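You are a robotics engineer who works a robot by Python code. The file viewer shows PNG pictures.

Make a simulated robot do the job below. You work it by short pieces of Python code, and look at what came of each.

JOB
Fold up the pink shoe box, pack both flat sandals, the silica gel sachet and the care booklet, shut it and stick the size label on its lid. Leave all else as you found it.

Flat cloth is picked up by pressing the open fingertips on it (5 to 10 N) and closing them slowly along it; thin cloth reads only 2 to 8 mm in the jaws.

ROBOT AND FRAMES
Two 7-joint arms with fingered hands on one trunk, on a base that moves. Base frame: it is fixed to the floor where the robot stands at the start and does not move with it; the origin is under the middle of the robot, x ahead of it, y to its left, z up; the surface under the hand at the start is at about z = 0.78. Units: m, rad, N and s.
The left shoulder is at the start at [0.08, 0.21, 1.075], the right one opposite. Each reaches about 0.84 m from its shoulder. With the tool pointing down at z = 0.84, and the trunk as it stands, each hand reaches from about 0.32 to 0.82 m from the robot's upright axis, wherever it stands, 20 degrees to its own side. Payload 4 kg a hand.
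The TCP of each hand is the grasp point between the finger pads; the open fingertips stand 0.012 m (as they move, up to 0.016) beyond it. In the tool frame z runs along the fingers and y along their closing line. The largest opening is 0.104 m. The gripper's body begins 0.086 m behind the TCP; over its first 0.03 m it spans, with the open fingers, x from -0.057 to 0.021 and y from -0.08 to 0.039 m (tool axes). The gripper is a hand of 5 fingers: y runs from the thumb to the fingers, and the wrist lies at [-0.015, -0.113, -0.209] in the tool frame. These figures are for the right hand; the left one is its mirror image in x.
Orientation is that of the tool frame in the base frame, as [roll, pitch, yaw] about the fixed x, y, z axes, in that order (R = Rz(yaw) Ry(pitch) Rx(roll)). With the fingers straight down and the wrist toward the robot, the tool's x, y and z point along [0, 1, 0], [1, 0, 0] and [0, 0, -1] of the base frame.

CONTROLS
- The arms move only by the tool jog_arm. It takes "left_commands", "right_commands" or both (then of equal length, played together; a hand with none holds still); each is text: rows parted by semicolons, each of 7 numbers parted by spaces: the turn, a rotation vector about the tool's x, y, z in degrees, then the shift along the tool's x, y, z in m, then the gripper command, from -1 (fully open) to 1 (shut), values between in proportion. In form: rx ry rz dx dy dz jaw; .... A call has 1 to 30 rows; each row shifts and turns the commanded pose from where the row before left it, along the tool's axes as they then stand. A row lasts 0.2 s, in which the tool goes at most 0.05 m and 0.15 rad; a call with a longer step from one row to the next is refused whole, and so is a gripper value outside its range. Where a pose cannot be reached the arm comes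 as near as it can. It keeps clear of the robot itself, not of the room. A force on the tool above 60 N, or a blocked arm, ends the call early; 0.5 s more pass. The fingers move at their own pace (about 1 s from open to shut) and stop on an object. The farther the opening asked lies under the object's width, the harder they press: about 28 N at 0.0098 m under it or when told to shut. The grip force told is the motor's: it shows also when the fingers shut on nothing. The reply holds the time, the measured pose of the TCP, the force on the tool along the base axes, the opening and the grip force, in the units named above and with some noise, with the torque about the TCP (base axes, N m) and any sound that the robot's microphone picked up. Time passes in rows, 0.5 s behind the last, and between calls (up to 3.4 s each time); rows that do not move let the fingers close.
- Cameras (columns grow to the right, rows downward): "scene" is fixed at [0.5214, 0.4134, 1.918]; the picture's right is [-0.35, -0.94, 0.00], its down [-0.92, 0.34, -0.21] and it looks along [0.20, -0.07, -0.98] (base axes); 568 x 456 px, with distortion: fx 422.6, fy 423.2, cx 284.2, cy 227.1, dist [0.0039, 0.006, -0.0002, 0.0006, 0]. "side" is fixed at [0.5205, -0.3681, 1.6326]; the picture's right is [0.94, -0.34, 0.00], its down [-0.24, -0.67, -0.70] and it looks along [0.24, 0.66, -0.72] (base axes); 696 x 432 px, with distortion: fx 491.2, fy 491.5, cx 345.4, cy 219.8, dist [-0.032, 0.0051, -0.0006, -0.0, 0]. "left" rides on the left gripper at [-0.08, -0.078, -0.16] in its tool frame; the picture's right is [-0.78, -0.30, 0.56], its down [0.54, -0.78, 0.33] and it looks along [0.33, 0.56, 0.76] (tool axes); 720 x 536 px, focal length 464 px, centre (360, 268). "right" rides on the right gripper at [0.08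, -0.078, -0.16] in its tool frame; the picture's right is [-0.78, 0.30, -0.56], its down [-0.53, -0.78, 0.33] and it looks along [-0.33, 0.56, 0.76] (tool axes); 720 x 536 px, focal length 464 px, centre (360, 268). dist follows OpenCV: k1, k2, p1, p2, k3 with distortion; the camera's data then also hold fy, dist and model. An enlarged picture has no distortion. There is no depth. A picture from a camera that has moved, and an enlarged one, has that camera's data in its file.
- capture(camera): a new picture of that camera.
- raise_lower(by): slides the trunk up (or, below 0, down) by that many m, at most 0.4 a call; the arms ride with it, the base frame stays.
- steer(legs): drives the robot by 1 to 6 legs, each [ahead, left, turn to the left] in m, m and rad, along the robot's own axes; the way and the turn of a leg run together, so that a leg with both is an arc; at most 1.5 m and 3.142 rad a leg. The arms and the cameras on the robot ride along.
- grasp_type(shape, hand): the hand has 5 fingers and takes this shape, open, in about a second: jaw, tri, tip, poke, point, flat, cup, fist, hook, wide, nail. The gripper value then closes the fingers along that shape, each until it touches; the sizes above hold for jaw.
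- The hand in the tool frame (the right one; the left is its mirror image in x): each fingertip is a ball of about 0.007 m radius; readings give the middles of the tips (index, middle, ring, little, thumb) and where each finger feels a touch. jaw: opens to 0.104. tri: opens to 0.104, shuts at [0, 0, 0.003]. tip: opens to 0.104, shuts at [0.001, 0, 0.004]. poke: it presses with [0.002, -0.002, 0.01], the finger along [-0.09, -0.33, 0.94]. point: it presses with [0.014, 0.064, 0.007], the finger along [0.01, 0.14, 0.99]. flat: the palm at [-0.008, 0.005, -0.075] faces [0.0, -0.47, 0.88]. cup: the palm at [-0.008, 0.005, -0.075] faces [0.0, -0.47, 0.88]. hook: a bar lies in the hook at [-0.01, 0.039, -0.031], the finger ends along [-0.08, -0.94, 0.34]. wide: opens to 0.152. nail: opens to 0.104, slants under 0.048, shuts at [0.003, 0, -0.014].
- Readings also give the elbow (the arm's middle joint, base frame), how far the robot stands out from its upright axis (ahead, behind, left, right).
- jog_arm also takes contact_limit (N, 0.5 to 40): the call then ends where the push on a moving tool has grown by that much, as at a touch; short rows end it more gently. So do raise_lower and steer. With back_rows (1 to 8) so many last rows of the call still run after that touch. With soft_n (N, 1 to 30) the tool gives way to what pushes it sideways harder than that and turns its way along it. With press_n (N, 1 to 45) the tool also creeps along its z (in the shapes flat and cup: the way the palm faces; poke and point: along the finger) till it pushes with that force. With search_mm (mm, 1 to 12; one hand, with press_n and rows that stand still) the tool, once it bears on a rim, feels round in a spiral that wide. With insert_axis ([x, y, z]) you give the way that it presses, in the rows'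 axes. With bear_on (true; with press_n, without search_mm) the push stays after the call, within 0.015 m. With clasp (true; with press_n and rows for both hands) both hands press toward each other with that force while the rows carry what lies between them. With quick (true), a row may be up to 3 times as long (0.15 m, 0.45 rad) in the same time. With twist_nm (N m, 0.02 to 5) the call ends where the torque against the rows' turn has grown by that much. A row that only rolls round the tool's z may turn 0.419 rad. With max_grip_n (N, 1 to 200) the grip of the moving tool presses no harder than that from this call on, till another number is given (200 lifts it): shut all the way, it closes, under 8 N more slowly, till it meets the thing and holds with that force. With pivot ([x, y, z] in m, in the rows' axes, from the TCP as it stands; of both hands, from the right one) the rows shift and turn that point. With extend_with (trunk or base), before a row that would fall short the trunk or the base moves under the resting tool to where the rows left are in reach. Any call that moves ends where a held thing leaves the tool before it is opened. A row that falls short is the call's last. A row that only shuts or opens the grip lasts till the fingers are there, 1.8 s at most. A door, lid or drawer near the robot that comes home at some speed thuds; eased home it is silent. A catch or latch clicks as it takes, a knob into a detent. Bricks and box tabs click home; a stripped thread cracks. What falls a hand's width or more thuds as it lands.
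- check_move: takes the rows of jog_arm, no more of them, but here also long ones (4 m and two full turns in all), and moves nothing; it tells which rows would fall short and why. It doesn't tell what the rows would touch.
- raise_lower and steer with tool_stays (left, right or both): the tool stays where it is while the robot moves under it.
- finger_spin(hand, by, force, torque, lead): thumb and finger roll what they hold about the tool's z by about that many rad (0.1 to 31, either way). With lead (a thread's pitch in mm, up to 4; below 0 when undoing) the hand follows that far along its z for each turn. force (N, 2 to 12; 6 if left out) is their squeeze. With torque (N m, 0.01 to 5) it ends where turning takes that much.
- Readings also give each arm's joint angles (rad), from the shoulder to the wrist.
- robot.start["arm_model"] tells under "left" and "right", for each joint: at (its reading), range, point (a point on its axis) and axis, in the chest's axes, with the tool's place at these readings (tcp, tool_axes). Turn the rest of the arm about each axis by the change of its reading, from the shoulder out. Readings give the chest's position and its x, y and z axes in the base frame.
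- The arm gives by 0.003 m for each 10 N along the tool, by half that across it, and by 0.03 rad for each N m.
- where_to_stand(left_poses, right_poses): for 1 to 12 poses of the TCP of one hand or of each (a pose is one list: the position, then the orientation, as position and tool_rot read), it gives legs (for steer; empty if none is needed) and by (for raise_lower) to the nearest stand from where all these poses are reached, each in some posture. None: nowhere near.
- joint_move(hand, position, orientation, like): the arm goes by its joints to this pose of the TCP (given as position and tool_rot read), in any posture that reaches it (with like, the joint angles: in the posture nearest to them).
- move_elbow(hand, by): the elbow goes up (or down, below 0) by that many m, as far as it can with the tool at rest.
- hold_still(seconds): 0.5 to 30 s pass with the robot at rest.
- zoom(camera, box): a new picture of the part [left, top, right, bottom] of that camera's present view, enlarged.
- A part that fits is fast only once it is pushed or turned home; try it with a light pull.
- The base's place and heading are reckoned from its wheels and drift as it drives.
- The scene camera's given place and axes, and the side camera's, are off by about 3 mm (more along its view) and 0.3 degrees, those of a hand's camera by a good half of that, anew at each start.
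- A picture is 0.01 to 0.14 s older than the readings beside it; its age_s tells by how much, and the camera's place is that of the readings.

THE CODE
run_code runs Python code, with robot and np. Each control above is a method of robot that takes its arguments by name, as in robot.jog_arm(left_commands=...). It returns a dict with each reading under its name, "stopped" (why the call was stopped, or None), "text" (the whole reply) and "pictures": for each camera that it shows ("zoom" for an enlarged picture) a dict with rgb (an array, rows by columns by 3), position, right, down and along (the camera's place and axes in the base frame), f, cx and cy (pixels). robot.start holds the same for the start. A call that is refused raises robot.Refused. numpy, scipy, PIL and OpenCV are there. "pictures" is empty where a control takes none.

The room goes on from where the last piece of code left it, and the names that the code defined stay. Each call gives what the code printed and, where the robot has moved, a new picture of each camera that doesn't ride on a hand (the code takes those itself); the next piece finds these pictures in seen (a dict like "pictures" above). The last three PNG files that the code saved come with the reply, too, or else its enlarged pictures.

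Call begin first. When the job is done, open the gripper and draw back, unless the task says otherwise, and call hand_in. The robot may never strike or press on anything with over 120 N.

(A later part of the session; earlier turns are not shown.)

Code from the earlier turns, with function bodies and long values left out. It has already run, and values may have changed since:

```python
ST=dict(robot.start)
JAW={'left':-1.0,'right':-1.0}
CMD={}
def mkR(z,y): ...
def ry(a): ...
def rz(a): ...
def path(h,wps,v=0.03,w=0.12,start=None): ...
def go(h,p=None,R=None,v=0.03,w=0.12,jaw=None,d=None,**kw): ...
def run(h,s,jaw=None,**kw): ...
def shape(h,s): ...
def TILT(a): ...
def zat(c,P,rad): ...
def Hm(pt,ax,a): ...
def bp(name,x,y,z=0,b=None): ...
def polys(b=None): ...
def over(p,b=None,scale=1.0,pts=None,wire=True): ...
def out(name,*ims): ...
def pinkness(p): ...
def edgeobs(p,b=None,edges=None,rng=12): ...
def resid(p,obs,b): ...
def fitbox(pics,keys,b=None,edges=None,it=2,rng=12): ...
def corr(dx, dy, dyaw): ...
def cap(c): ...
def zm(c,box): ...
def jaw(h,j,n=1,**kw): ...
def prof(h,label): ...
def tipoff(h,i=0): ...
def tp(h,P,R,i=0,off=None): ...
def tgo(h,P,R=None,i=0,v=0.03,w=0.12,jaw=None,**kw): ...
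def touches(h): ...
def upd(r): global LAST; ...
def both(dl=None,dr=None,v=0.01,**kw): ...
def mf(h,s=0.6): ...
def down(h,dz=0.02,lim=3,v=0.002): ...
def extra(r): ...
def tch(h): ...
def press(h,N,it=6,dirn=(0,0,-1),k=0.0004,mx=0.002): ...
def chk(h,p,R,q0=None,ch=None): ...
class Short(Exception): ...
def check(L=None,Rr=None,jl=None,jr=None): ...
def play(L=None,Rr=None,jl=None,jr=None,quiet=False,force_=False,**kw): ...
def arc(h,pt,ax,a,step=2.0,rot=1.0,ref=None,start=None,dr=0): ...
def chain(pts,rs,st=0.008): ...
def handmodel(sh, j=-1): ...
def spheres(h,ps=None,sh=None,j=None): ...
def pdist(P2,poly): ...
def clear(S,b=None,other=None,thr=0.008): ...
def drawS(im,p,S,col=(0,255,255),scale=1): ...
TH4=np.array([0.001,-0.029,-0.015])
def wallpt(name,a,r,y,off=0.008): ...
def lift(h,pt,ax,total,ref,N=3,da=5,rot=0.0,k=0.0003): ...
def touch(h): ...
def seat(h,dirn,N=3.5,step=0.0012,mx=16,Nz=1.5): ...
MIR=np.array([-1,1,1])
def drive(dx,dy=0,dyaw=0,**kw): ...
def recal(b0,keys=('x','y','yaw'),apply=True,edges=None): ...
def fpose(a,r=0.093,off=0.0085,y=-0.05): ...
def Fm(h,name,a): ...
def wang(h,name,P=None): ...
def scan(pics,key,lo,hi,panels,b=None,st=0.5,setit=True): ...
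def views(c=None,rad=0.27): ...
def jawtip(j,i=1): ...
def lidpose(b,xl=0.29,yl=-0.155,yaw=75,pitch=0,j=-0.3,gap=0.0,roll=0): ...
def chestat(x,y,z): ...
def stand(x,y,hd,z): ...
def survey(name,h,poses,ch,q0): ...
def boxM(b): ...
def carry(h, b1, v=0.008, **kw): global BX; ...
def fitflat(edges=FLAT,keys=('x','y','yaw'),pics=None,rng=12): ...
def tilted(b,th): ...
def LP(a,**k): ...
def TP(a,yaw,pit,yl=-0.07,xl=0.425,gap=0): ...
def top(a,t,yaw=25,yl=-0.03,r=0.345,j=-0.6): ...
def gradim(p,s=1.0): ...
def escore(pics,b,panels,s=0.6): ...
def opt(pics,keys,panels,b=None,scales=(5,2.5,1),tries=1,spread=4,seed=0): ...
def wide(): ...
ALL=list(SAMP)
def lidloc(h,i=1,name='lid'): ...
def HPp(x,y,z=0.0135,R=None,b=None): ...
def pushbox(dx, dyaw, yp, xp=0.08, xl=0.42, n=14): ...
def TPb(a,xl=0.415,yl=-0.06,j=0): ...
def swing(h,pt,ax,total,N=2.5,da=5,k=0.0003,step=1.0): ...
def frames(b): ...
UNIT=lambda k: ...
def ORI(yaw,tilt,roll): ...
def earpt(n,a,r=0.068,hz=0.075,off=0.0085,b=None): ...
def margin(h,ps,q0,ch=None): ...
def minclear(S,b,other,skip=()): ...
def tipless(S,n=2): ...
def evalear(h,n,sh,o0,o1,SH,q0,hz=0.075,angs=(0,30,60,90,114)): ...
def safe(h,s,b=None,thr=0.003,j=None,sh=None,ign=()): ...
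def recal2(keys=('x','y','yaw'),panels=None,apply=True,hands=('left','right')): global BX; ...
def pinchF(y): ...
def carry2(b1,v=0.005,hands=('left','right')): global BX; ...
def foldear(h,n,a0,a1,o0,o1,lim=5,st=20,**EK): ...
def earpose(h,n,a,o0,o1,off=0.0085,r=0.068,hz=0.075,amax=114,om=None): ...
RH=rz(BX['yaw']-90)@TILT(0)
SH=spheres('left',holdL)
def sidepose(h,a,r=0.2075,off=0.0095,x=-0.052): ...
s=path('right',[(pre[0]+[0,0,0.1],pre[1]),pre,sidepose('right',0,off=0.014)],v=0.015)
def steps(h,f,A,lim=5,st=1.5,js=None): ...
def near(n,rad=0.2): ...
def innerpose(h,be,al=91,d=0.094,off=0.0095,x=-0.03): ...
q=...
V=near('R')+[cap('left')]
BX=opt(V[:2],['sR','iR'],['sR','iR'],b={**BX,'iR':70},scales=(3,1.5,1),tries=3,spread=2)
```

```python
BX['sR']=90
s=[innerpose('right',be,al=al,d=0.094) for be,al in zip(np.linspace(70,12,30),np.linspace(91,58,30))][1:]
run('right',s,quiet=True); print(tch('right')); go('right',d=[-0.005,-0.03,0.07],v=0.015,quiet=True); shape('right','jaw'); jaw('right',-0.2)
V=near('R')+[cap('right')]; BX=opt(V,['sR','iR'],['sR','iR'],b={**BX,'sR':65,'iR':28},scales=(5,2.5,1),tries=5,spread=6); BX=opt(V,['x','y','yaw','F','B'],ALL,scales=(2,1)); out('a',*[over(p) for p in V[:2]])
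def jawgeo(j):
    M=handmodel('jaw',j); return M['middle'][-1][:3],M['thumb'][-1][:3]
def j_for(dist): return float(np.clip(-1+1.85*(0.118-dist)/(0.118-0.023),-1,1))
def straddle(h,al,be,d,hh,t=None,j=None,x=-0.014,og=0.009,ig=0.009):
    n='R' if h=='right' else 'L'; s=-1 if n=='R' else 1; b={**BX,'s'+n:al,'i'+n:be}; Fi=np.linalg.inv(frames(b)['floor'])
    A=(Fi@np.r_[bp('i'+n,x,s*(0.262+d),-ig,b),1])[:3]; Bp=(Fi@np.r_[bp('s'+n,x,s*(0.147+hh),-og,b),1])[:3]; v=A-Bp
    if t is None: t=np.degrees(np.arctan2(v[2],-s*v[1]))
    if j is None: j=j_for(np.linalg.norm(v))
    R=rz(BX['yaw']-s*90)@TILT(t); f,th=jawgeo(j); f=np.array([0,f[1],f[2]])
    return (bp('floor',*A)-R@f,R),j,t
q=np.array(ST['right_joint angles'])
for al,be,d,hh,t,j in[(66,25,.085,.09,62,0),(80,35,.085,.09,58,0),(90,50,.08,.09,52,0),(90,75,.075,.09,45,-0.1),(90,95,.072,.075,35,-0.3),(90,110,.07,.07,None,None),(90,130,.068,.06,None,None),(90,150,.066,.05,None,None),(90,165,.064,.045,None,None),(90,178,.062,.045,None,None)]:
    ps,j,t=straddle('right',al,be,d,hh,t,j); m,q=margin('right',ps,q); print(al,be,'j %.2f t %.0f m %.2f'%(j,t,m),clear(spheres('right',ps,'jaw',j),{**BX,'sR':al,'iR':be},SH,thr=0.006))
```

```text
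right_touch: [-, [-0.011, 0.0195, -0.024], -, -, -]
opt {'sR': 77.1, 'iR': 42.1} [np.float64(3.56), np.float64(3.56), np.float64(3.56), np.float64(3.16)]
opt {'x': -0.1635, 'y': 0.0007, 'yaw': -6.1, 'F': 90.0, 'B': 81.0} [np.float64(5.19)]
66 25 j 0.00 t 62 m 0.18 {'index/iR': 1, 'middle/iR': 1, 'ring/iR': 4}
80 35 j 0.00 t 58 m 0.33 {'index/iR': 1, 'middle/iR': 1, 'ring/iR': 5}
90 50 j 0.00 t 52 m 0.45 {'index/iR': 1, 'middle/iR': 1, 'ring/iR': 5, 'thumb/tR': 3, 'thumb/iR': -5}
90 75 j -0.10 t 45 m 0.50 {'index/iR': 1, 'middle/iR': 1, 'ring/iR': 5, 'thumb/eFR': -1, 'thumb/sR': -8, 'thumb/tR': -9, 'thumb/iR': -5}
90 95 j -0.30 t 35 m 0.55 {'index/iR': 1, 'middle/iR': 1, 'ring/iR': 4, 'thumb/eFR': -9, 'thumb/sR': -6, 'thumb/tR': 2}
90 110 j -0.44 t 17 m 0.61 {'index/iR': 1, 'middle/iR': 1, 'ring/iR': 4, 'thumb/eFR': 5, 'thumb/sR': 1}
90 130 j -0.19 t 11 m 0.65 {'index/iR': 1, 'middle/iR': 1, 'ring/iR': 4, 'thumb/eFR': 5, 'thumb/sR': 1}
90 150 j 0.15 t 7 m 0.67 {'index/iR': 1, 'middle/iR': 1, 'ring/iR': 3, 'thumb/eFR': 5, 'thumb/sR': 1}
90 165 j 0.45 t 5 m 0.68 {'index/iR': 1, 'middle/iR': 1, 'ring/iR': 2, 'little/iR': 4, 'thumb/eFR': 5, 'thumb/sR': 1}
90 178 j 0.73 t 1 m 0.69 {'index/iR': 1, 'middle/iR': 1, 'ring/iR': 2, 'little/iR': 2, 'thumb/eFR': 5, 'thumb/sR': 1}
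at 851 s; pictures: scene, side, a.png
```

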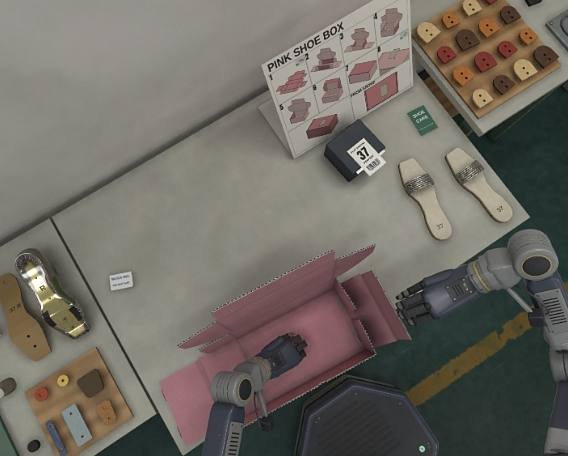

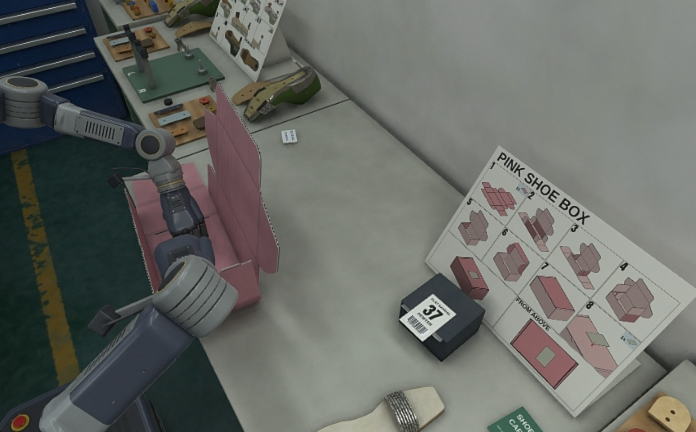

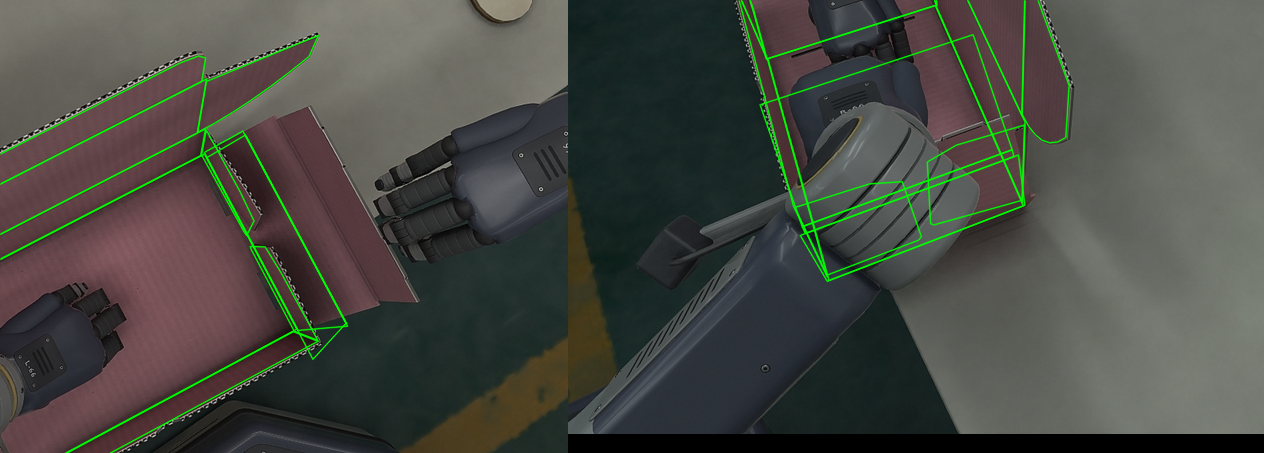

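```python
def grid2(pics,k1,A1,k2,A2,panels,s=1.5):
    R_=sorted(((escore(pics,{**BX,k1:a,k2:b},panels,s),a,b) for a in A1 for b in A2),reverse=True); print([(round(x,2),a,b) for x,a,b in R_[:3]]); BX[k1],BX[k2]=float(R_[0][1]),float(R_[0][2])
grid2(V[:2],'sR',range(45,72,1),'iR',range(10,45,2),['sR','iR']); out('a',over(V[0]))
KN=np.array([ # al,be,d,t,j
[55,22,.092,62,-0.3],[70,28,.09,58,-0.4],[85,38,.088,52,-0.6],[90,55,.085,44,-0.8],[90,75,.08,33,-0.9],[90,95,.074,22,-0.8],[90,110,.07,16,-0.5],[90,130,.068,11,-0.2],[90,150,.066,7,0.14],[90,165,.064,5,0.44],[90,178,.062,1.5,0.72]])
def roll(h,u,KN=KN):
    al,be,d,t,j=[np.interp(u,np.arange(len(KN)),KN[:,i]) for i in range(5)]
    return straddle(h,al,be,d,0.06,t,j)[0],j,al,be
for u in np.arange(0,10.1,0.5):
    ps,j,al,be=roll('right',u); c=clear(spheres('right',ps,'jaw',j),{**BX,'sR':al,'iR':be},SH,thr=0.012); print(u,round(be),{k:v for k,v in c.items() if k.split('/')[0] not in('ring','little') or v<2})
```

```text
[(np.float64(6.37), 56, 34), (np.float64(6.24), 55, 36), (np.float64(6.2), 57, 32)]
0.0 22 {'index/iR': 1, 'middle/iR': 1}
0.5 25 {'index/iR': 1, 'middle/iR': 1}
1.0 28 {'index/iR': 1, 'middle/iR': 1}
1.5 33 {'index/iR': 2, 'middle/iR': 1}
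2.0 38 {'index/iR': 2, 'middle/iR': 1}
2.5 46 {'index/iR': 2, 'middle/iR': 1, 'thumb/sR': 5, 'thumb/tR': 5, 'thumb/iR': 9}
3.0 55 {'index/iR': 2, 'middle/iR': 1, 'thumb/eFR': 6, 'thumb/sR': 2, 'thumb/tR': 6}
3.5 65 {'index/iR': 2, 'middle/iR': 1, 'thumb/eFR': 7, 'thumb/sR': 3, 'thumb/tR': 11}
4.0 75 {'index/iR': 2, 'middle/iR': 1, 'thumb/eFR': 11, 'thumb/sR': 7}
4.5 85 {'index/iR': 2, 'middle/iR': 1, 'thumb/sR': 8}
5.0 95 {'index/iR': 2, 'middle/iR': 1, 'thumb/sR': 11}
5.5 102 {'index/iR': 1, 'middle/iR': 1, 'thumb/eFR': 12, 'thumb/sR': 8}
6.0 110 {'index/iR': 1, 'middle/iR': 1, 'thumb/eFR': 9, 'thumb/sR': 5, 'thumb/tR': 11}
6.5 120 {'index/iR': 1, 'middle/iR': 1, 'thumb/eFR': 6, 'thumb/sR': 2, 'thumb/tR': 9}
7.0 130 {'index/iR': 1, 'middle/iR': 1, 'thumb/eFR': 5, 'thumb/sR': 1, 'thumb/tR': 8}
7.5 140 {'index/iR': 1, 'middle/iR': 1, 'thumb/eFR': 5, 'thumb/sR': 1, 'thumb/tR': 9}
8.0 150 {'index/iR': 1, 'middle/iR': 1, 'thumb/eFR': 5, 'thumb/sR': 1, 'thumb/tR': 10}
8.5 158 {'index/iR': 1, 'middle/iR': 1, 'thumb/eFR': 5, 'thumb/sR': 1, 'thumb/tR': 11}
9.0 165 {'index/iR': 1, 'middle/iR': 1, 'thumb/eFR': 5, 'thumb/sR': 1}
9.5 172 {'index/iR': 1, 'middle/iR': 1, 'thumb/eFR': 5, 'thumb/sR': 1}
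10.0 178 {'index/eFR': 8, 'index/sR': 12, 'index/iR': 1, 'middle/eFR': 8, 'middle/sR': 12, 'middle/iR': 1, 'thumb/eFR': 5, 'thumb/sR': 1}
at 851 s; pictures: a.png
```

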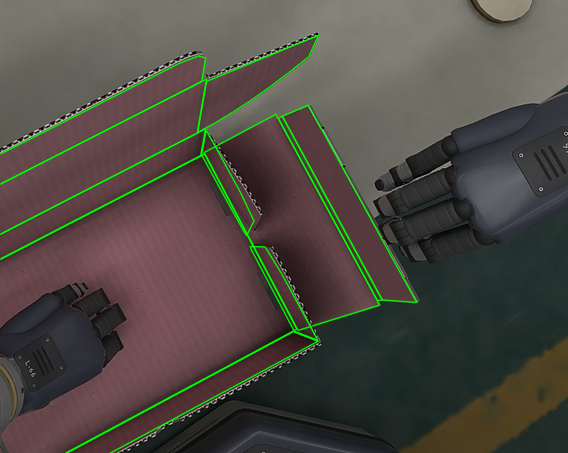

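```python
KN=np.array([[51,30,.092,56,-0.4],[70,38,.09,54,-0.5],[85,46,.088,48,-0.7],[90,58,.085,42,-0.83],[90,75,.08,33,-0.82],[90,95,.074,22,-0.66],[90,110,.07,16,-0.45],[90,130,.068,11,-0.2],[90,150,.066,7,0.14],[90,165,.064,5,0.44],[90,178,.062,1.5,0.72]])
p0,j0,_,_=roll('right',0,KN); pre=(p0[0]+[-0.003,-0.025,0],p0[1])
s=path('right',[(CMD['right'][0]+[0,-0.04,0],None),pre,p0],v=0.012); assert safe('right',s,j=j0,thr=0.005); run('right',s,j0,quiet=True)
def rollsteps(h,U,lim=6): return steps(h,lambda u:roll(h,u/10,KN)[0],[u*10 for u in U],lim=lim,st=1.3,js=lambda u:roll(h,u/10,KN)[1])
ok=rollsteps('right',[0,1,2,3,4,5,6])
BX.update(sR=90,iR=110); V=near('R'); out('a',over(V[0]),cap('left')); out('b',cap('right'),V[1])
```

```text
10 [-0.22 -0.44 -0.26] None
20 [-0.07 -0.19  0.17] right_touch: [-, [-0.0074, 0.0526, 0.0121], -, -, -]
30 [ 0.1  -0.05  0.72] right_touch: [-, [-0.0072, 0.0583, 0.0121], -, -, -]
40 [-0.09  0.15  1.25] right_touch: [-, [-0.0092, 0.0569, 0.0122], -, -, -]
50 [0.71 1.01 2.03] right_touch: [[0.0068, 0.0469, 0.0099], [-0.0084, 0.0513, 0.0122], -, -, -]
60 [0.1  0.52 2.78] right_touch: [[0.0053, 0.0419, 0.009], [-0.0097, 0.0447, 0.011], -, -, -]
at 873 s; pictures: scene, side, a.png, b.png
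```

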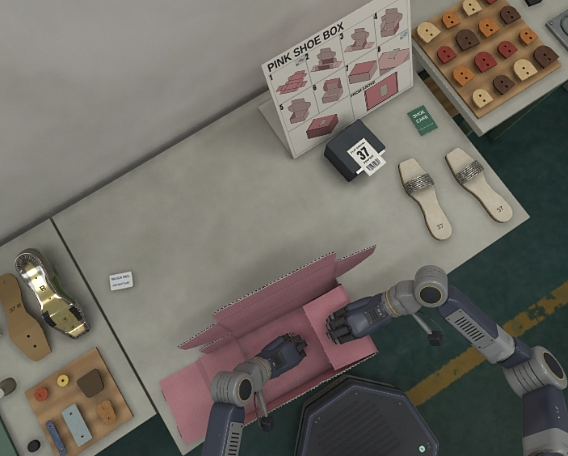

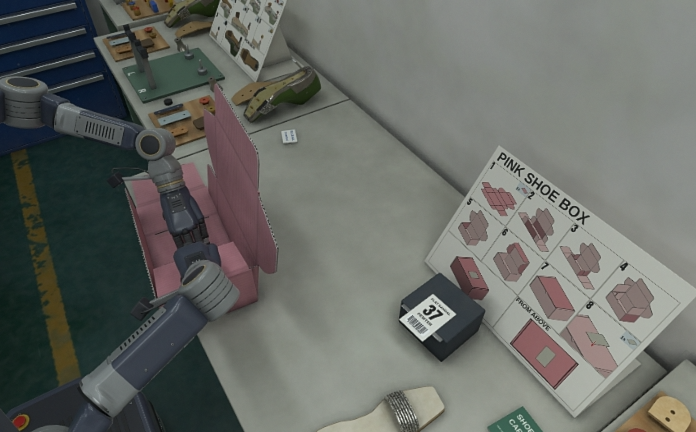

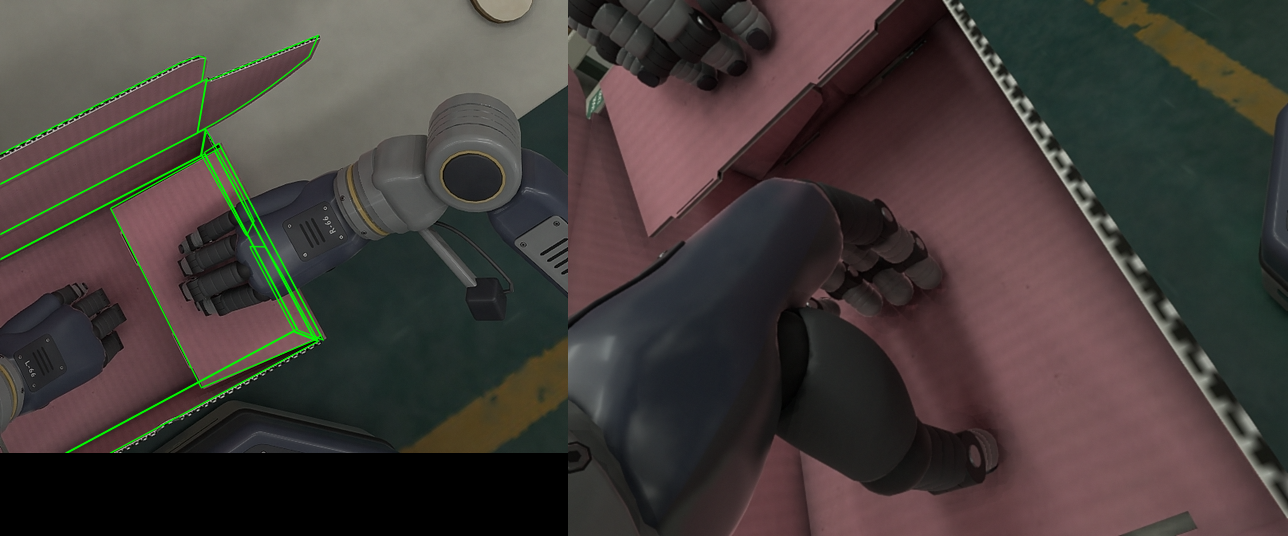

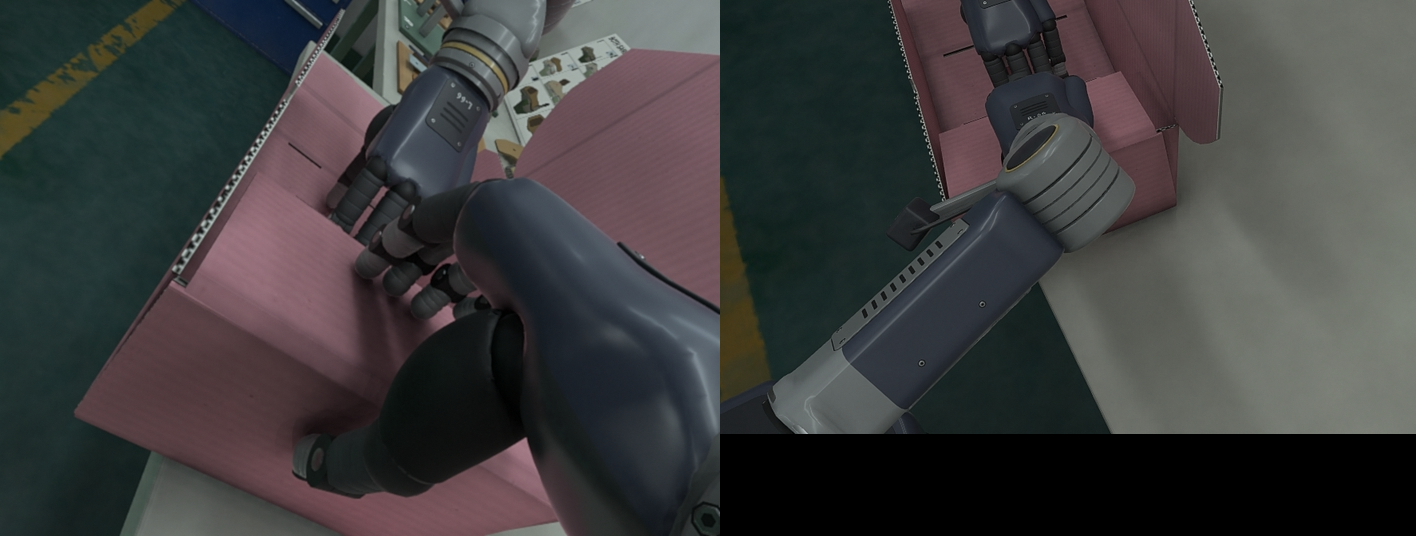

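```python
ok=rollsteps('right',[6,7,8],lim=8)
if ok: ok=rollsteps('right',[8,9],lim=8)
BX.update(iR=163); V=near('R'); print(ST['right_grasp_force'],ST['right_finger_gap']); BX=opt(V,['x','y','yaw','B','F'],['F','eFL','eBL','fL','fR','tuck','floor'],scales=(3,1.5,1),tries=2,spread=2)
out('a',over(V[0]),cap('left')); out('b',cap('right'),V[1])
```

```text
70 [-0.19  0.9   6.84] right_touch: [[0.0063, 0.0368, 0.0069], [-0.0108, 0.0382, 0.0096], [-0.0279, 0.034, 0.0047], -, -]
STOPPED stopped in row 6 (right hand): the force on the tool changed by as much as was asked; the commanded pose now lies on the row's line, as far along as the tool got
80 [ 0.17 -0.19  5.23] right_touch: [[0.0056, 0.0349, 0.007], [-0.0114, 0.0348, 0.0078], -, -, [0.0005, -0.0279, 0.0035]]
5.2 0.0592
opt {'x': -0.165, 'y': -0.0016, 'yaw': -5.9, 'B': 81.7, 'F': 91.5} [np.float64(3.08), np.float64(2.34)]
at 878 s; pictures: scene, side, a.png, b.png
```

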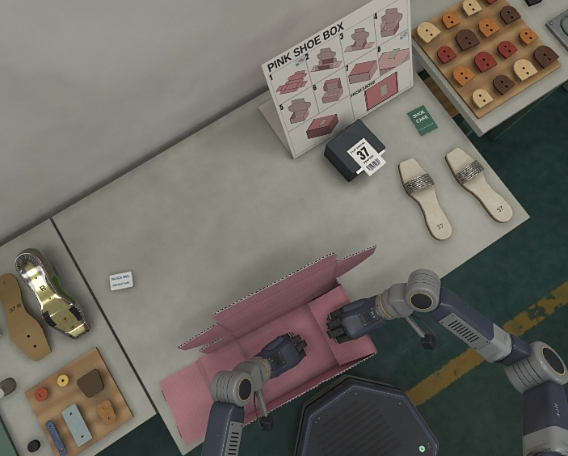

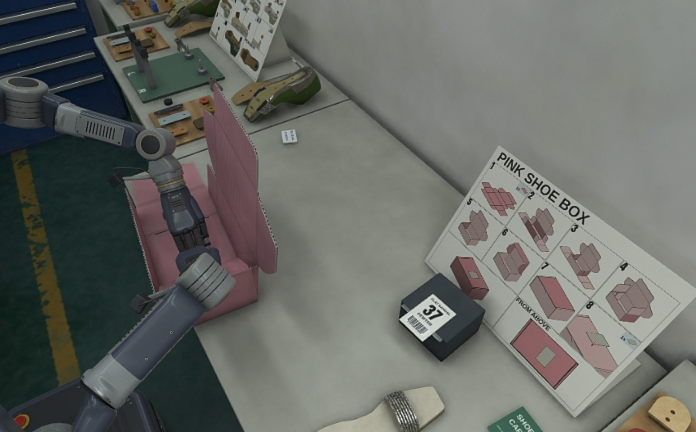

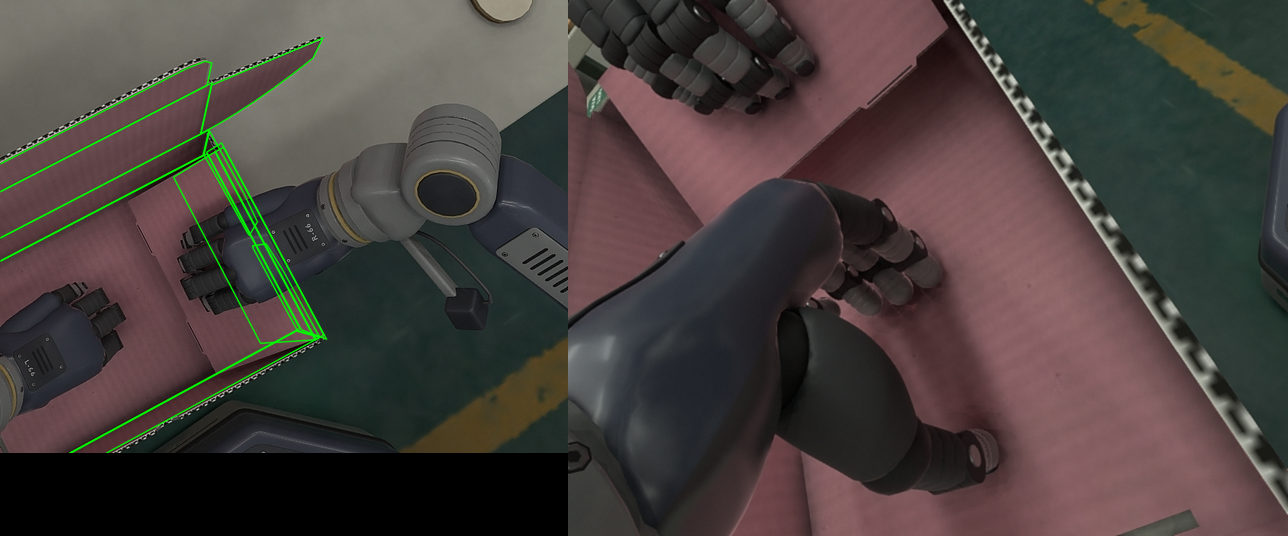

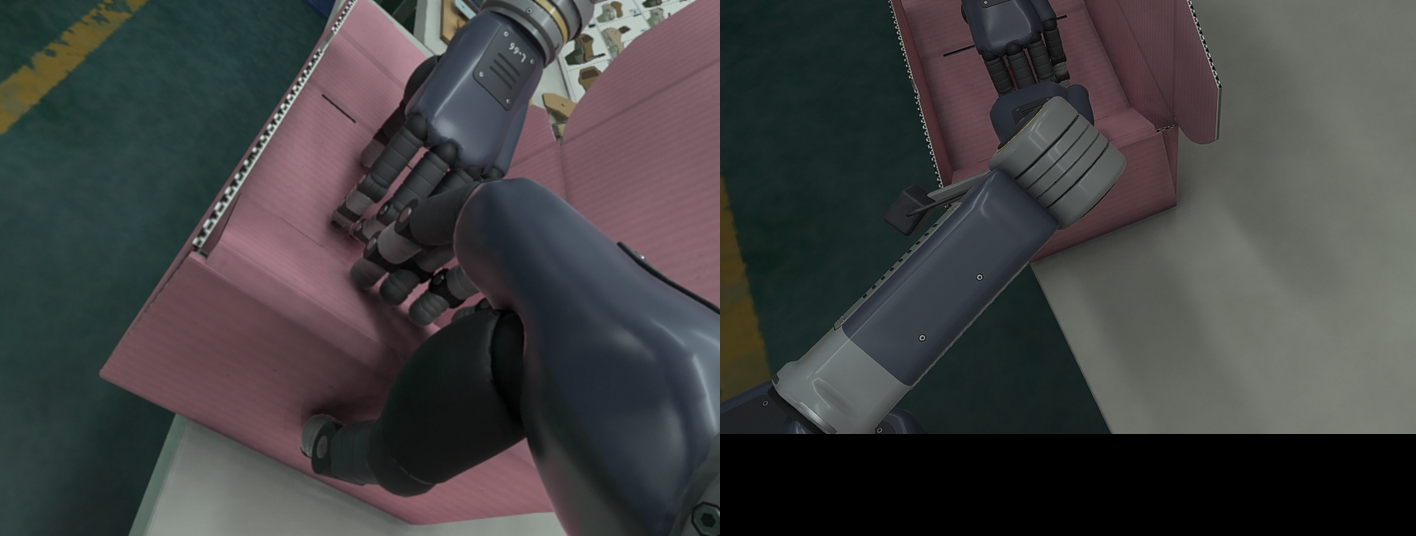

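```python
BX['iR']=135; grid2(V[:1],'sR',np.arange(84,96,1),'iR',range(120,150,1),['iR','sR'],s=1)
A=zat('side',bp('floor',0.07,-0.145,0.105),0.05); B_=zat('scene',bp('floor',0.06,-0.145,0.105),0.05); C=zat('right',bp('floor',-0.08,-0.145,0.105),0.025); D=zat('left',bp('floor',0.08,-0.135,0.1),0.04)
out('a',A,B_); out('b',C,D); print(CMD['right'][0]-roll('right',7.3,KN)[0][0],JAW)
```

```text
[(np.float64(3.28), np.int64(91), 129), (np.float64(3.25), np.int64(92), 130), (np.float64(3.17), np.int64(90), 128)]
[0.0008 0.0023 0.0075] {'left': -0.3, 'right': np.float64(0.14)}
at 878 s; pictures: a.png, b.png
```

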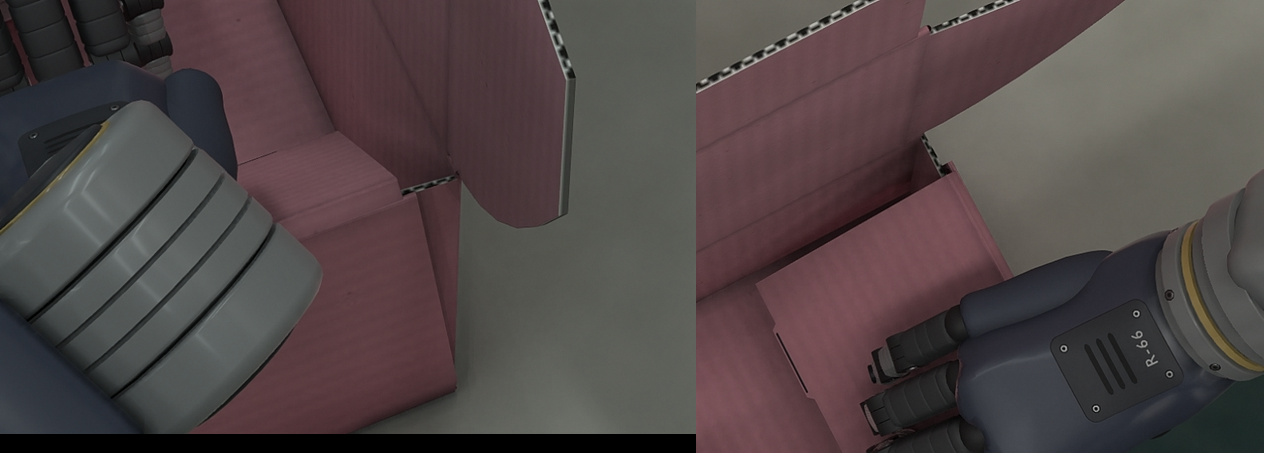

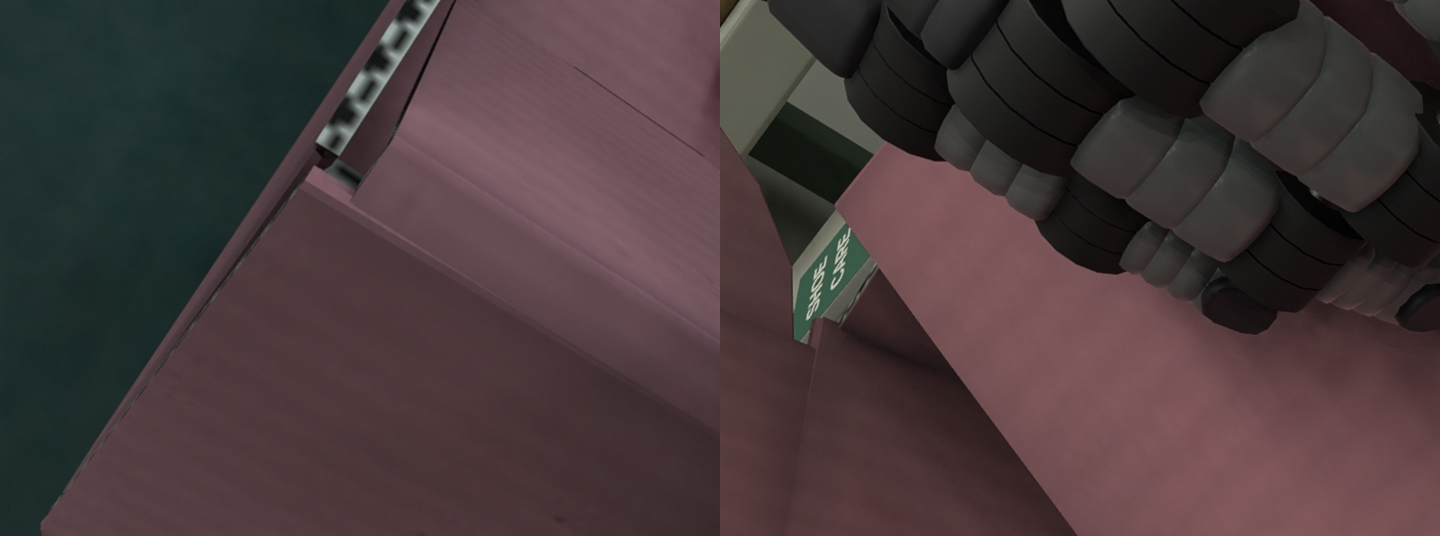

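```python
def lidposeH(h,b,xl=0.42,yl=0.07,yaw=85,pitch=10,j=0,gap=0.0):
    M=frames(b)['lid']; s=1 if h=='left' else -1
    Rl=rz(-s*yaw)@ry(-pitch)@mkR([1,0,0],[0,0,-1]); R=M[:3,:3]@Rl; P=(M@np.array([xl,s*abs(yl),-0.0085-gap,1]))[:3]
    return (P-R@(jawtip(j)*(MIR if h=='left' else 1)),R)
U=np.linspace(7.1,5.6,9); run('right',[roll('right',u,KN)[0] for u in U],[roll('right',u,KN)[1] for u in U],quiet=True); print(mf(None)); BX.update(sR=90,iR=104)
t1=lidposeH('left',BX,gap=0.012); t0=(t1[0]+frames(BX)['floor'][:3,1]*0.17+[0,0,0.02],t1[1])
mid=(bp('floor',-0.02,0.10,0.17),RH); mid2=(bp('floor',-0.03,0.26,0.28),mkR([0.4,-0.7,-0.55],[0.75,0.5,0]))
s=path('left',[(CMD['left'][0]+[0,0,0.02],None)],v=0.004); s+=path('left',[mid,mid2,t0,t1],v=0.02,start=s[-1]); print(safe('left',s[5:],j=0,thr=0.006),check(L=s))
run('left',s[:5],quiet=True); print(mf(None))
```

```text
{'left': array([-0.48,  0.48,  1.92]), 'right': array([ 0.  , -0.34, -0.05])}
True True
{'left': array([-0.42,  0.08, -0.3 ]), 'right': array([-0.38,  0.41,  0.64])}
at 883 s; pictures: scene, side
```

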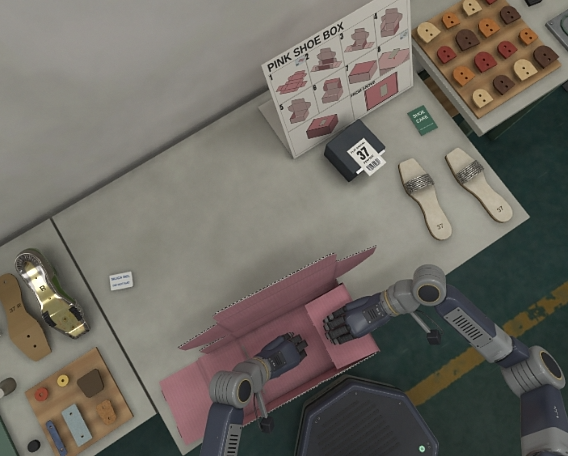

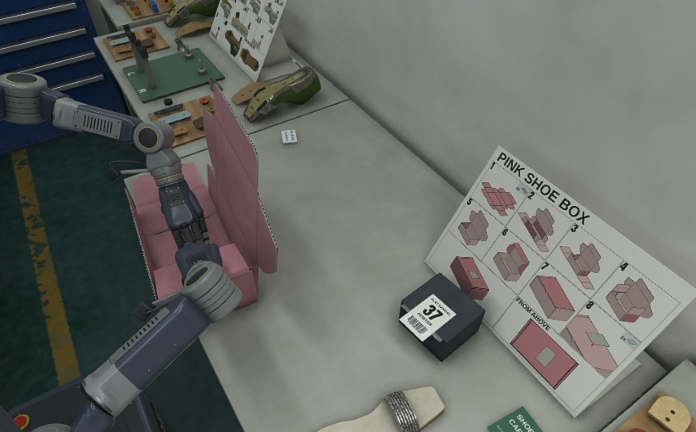

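```python
run('left',s[5:],0.0,quiet=True)
V=wide(); BX=opt(V,['x','y','yaw','B','lid'],['F','eFL','eBL','fL','fR','tuck','floor','sL','iL'],scales=(3,1.5,1))
B0_=BX['B']+BX['lid']*0.67; BX['lid']=0
run('left',path('left',[lidposeH('left',{**BX,'B':B0_})],v=0.004)+[lidposeH('left',{**BX,'B':a}) for a in np.arange(B0_,91.6,0.7)],quiet=True); print(mf(None),tch('left'))
V=wide(); BX=opt(V,['x','y','yaw','B','lid'],['F','eFL','eBL','fL','fR','tuck','floor','sL','iL'],b={**BX,'B':89,'lid':2},scales=(3,1.5,1),tries=2,spread=2)
out('a',over(V[0]),zat('side',bp('floor',0.07,-0.145,0.105),0.06))
```

```text
opt {'x': -0.1656, 'y': -0.0022, 'yaw': -5.9, 'B': 81.1, 'lid': 1.3} [np.float64(6.83)]
{'left': array([ 0.03, -0.04, -0.14]), 'right': array([ 0.16, -0.63, -0.08])} None
opt {'x': -0.164, 'y': -0.0015, 'yaw': -5.7, 'B': 92.9, 'lid': -1.1} [np.float64(6.75), np.float64(6.75)]
at 899 s; pictures: scene, side, a.png
```

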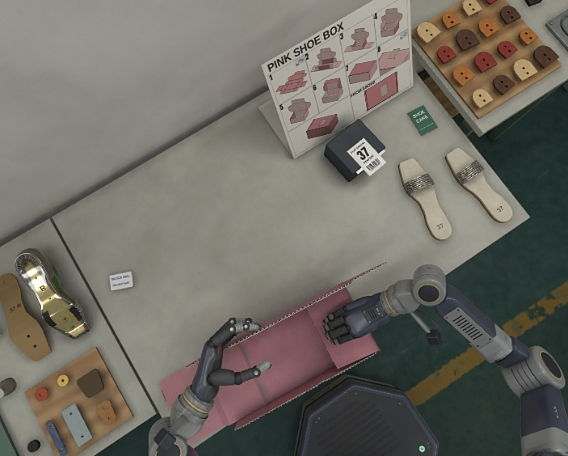

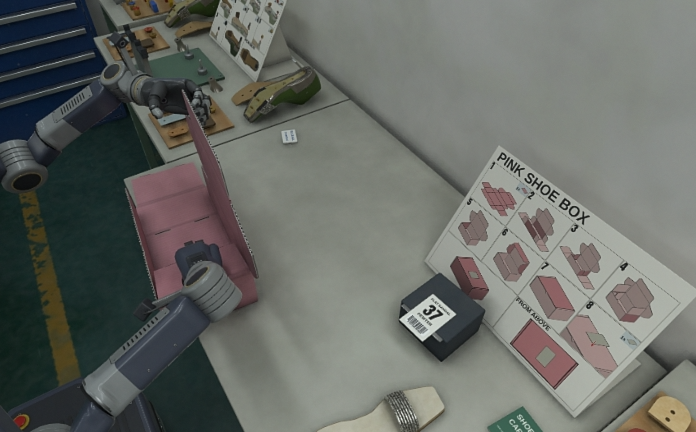

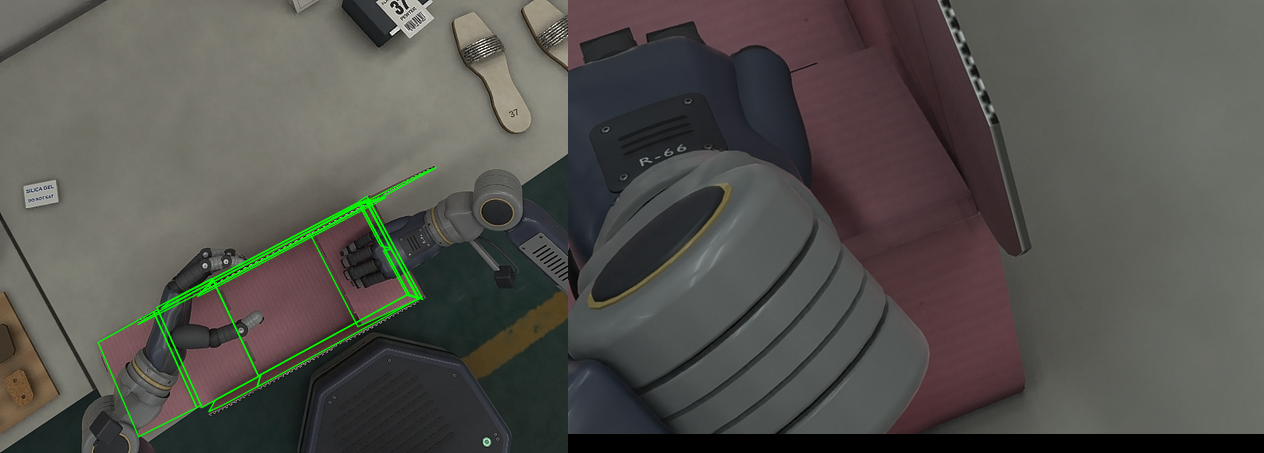

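```python
BX.update(B=91,lid=0,x=-0.165,y=-0.002)
ok=rollsteps('right',[5.6,6.5,7,7.5,8],lim=9); print(ST['right_grasp_force'],ST['right_finger_gap'])
V=near('R'); BX=opt(V,['x','y','yaw'],['F','eFL','eBL','fL','fR','tuck','floor'],scales=(3,1.5,1)); grid2(V[:1],'sR',np.arange(86,94,1),'iR',range(120,165,1),['iR','sR'],s=1)
out('a',over(V[0]),cap('right'))
```

```text
65 [ 0.22 -0.48  1.17] right_touch: [[0.006, 0.0341, 0.0084], -, -, -, [-0.0011, -0.0319, 0.0054]]
70 [0.1  0.11 0.66] right_touch: [[0.0064, 0.0342, 0.0074], [-0.0103, 0.0327, 0.0084], -, -, -]
75 [-0.2  -0.26  1.1 ] right_touch: [[0.0059, 0.0258, 0.0071], -, [-0.0282, 0.0236, 0.0035], -, [-0.0006, -0.0238, 0.0028]]
80 [0.5  0.83 0.32] right_touch: [[0.0062, 0.0238, 0.0058], [-0.0111, 0.0242, 0.0054], -, -, -]
0.0 0.0455
opt {'x': -0.1657, 'y': -0.0038, 'yaw': -5.6} [np.float64(3.13)]
[(np.float64(2.99), np.int64(92), 149), (np.float64(2.97), np.int64(92), 150), (np.float64(2.95), np.int64(91), 149)]
at 908 s; pictures: scene, side, a.png
```

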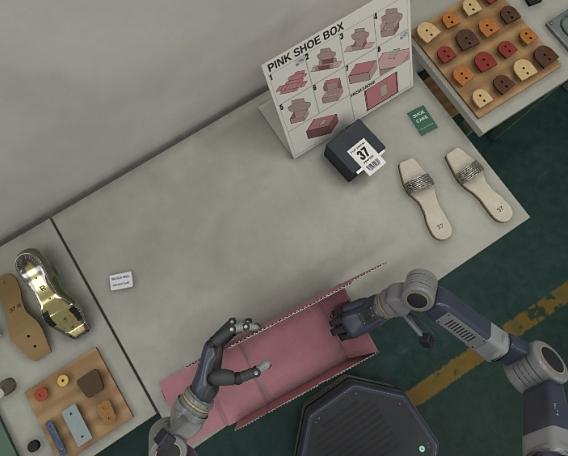

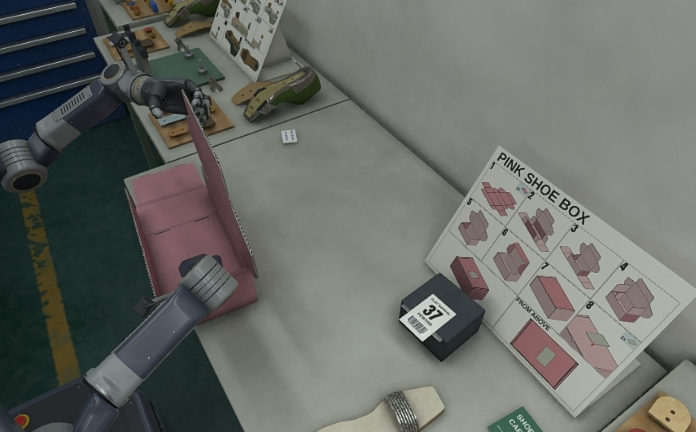

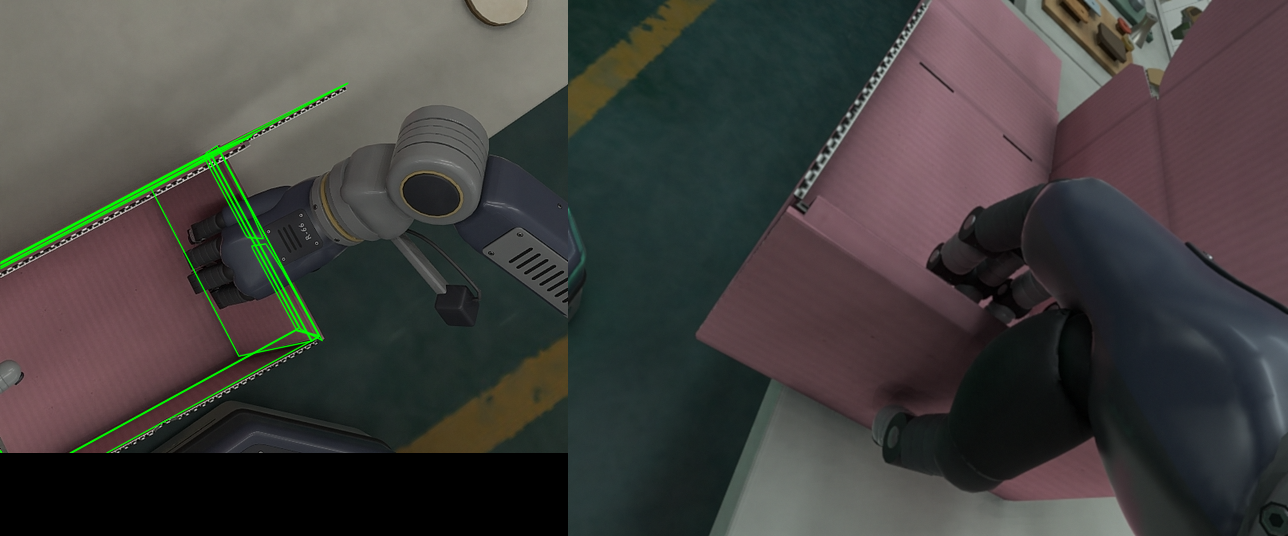

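```python
BX['sR']=90
U=np.linspace(8,10,8)[1:]
r=run('right',[roll('right',u,KN)[0] for u in U],[roll('right',u,KN)[1] for u in U],quiet=True,max_grip_n=15); print(mf(None),tch('right'),ST['right_grasp_force'],ST['right_finger_gap']); extra(LAST)
jaw('right',1.0,n=3); print(mf(None),tch('right'),ST['right_grasp_force'],ST['right_finger_gap']); print(r['text'][-600:])
V=near('R'); out('a',zat('scene',bp('floor',0,-0.14,0.03),0.11),zat('left',bp('floor',0,-0.14,0.03),0.11))
```

```text
{'left': array([-0.06, -0.15,  0.  ]), 'right': array([0.3 , 1.7 , 1.95])} right_touch: [[0.0059, 0.0075, 0.003], [-0.0108, 0.0063, 0.0031], -, -, [-0.0005, -0.0037, 0.0023]] 3.3 0.0137
{'left': array([ 0.01,  0.01, -0.11]), 'right': array([ 0.13, -0.47, -0.11])} right_touch: [[0.0055, 0.0066, 0.0025], [-0.0111, 0.0056, 0.0033], -, [-0.0422, 0.0069, -0.0129], [0.0001, -0.0034, 0.0026]] 15.0 0.0121
4, -0.0008], [-0.0431, 0.0136, -0.0114], [0.0, -0.0069, 0.0]]
right_touch: [[0.0056, 0.0077, 0.0034], [-0.0113, 0.0079, 0.0016], -, -, [-0.0002, -0.0005, -0.0004]]
right_joint angles: [0.885, 0.911, -1.293, 1.424, 1.449, -1.389, -1.1]
right_elbow: [0.2406, -0.059, 0.9873]
right joints allow a turn about the tool's z of: [2.443, -2.269]
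trunk travel left (down, up): [-0.551, 0.289]
robot x, y, heading: [-0.0519, 0.2897, 0.213]
stands out: [0.642, 0.27, 0.377, 0.478]
chest position: [-0.0507, 0.2894, 1.1757]
chest axes: [[0.977, 0.2132, -0.0027], [-0.2132, 0.977, -0.0001], [0.0026, 0.0006, 1.0]]
at 912 s; pictures: scene, side, a.png
```

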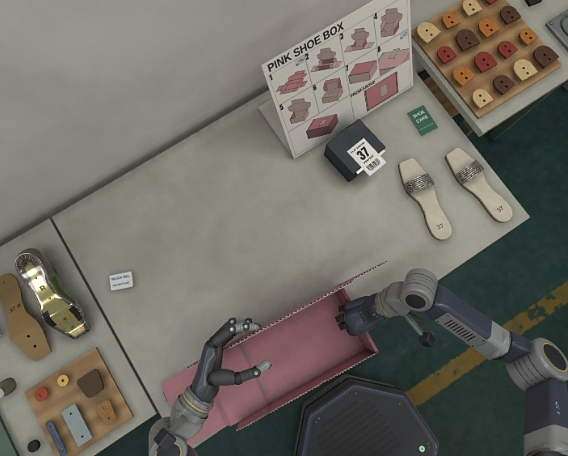

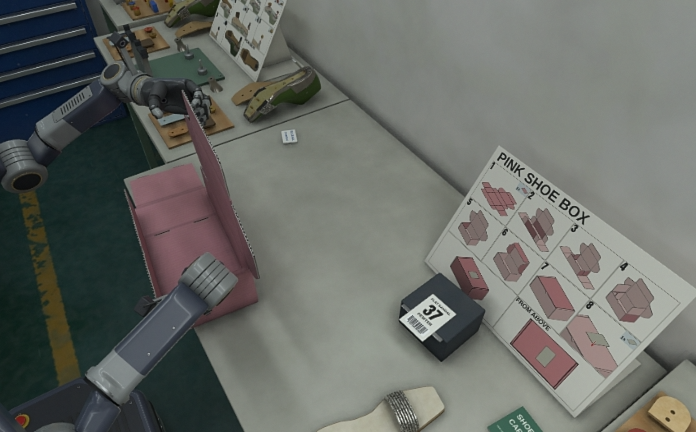

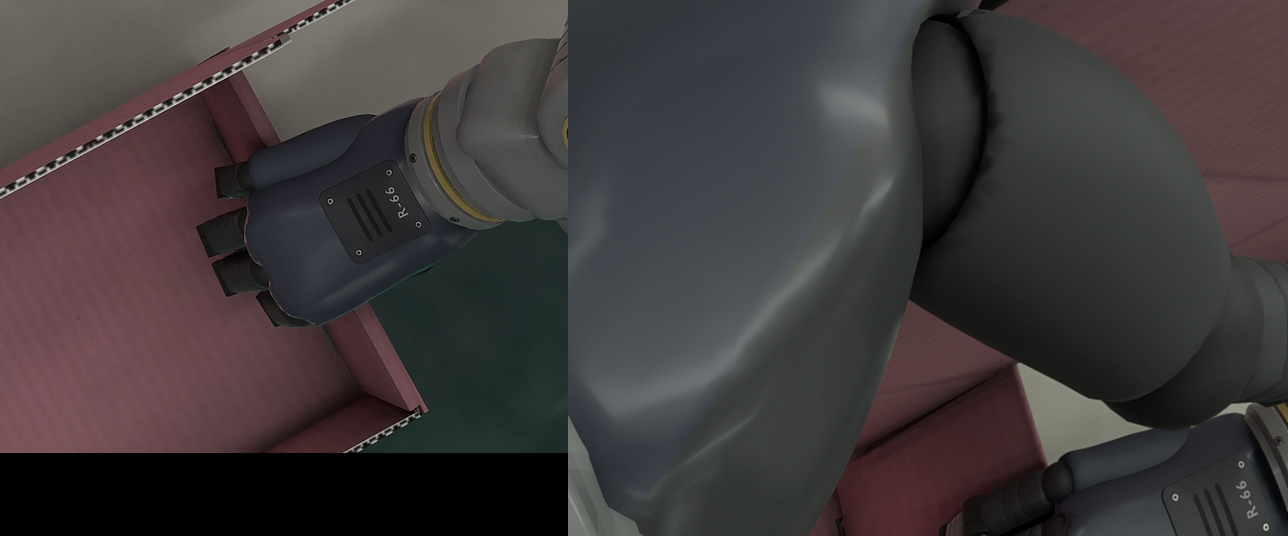

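```python
print([k for k in r.keys() if not k.startswith(('left','right'))]); print(r['text'][:200])
A=zat('scene',bp('floor',-0.047,-0.138,0.003),0.03); B_=zat('scene',bp('floor',0.047,-0.138,0.003),0.03); out('a',over(A,scale=1.4,wire=False),over(B_,scale=1.4,wire=False))
PLc=cap('left'); out('b',over(PLc),cap('right'))
```

```text
['stopped', 'text', 'clock', 'trunk travel left (down, up)', 'robot x, y, heading', 'stands out', 'chest position', 'chest axes', 'pictures']
clock: 910.0
left_position: [0.49, 0.4637, 1.1274]
left_tool_rot: [0.392, 1.479, -1.233]
left_wrist_force: [0.7, 0.1, 0.3]
left_moment: [0.01, -0.04, -0.02]
left_finger_gap: 0.0524
left_grasp_force: 0
at 912 s; pictures: a.png, b.png
```

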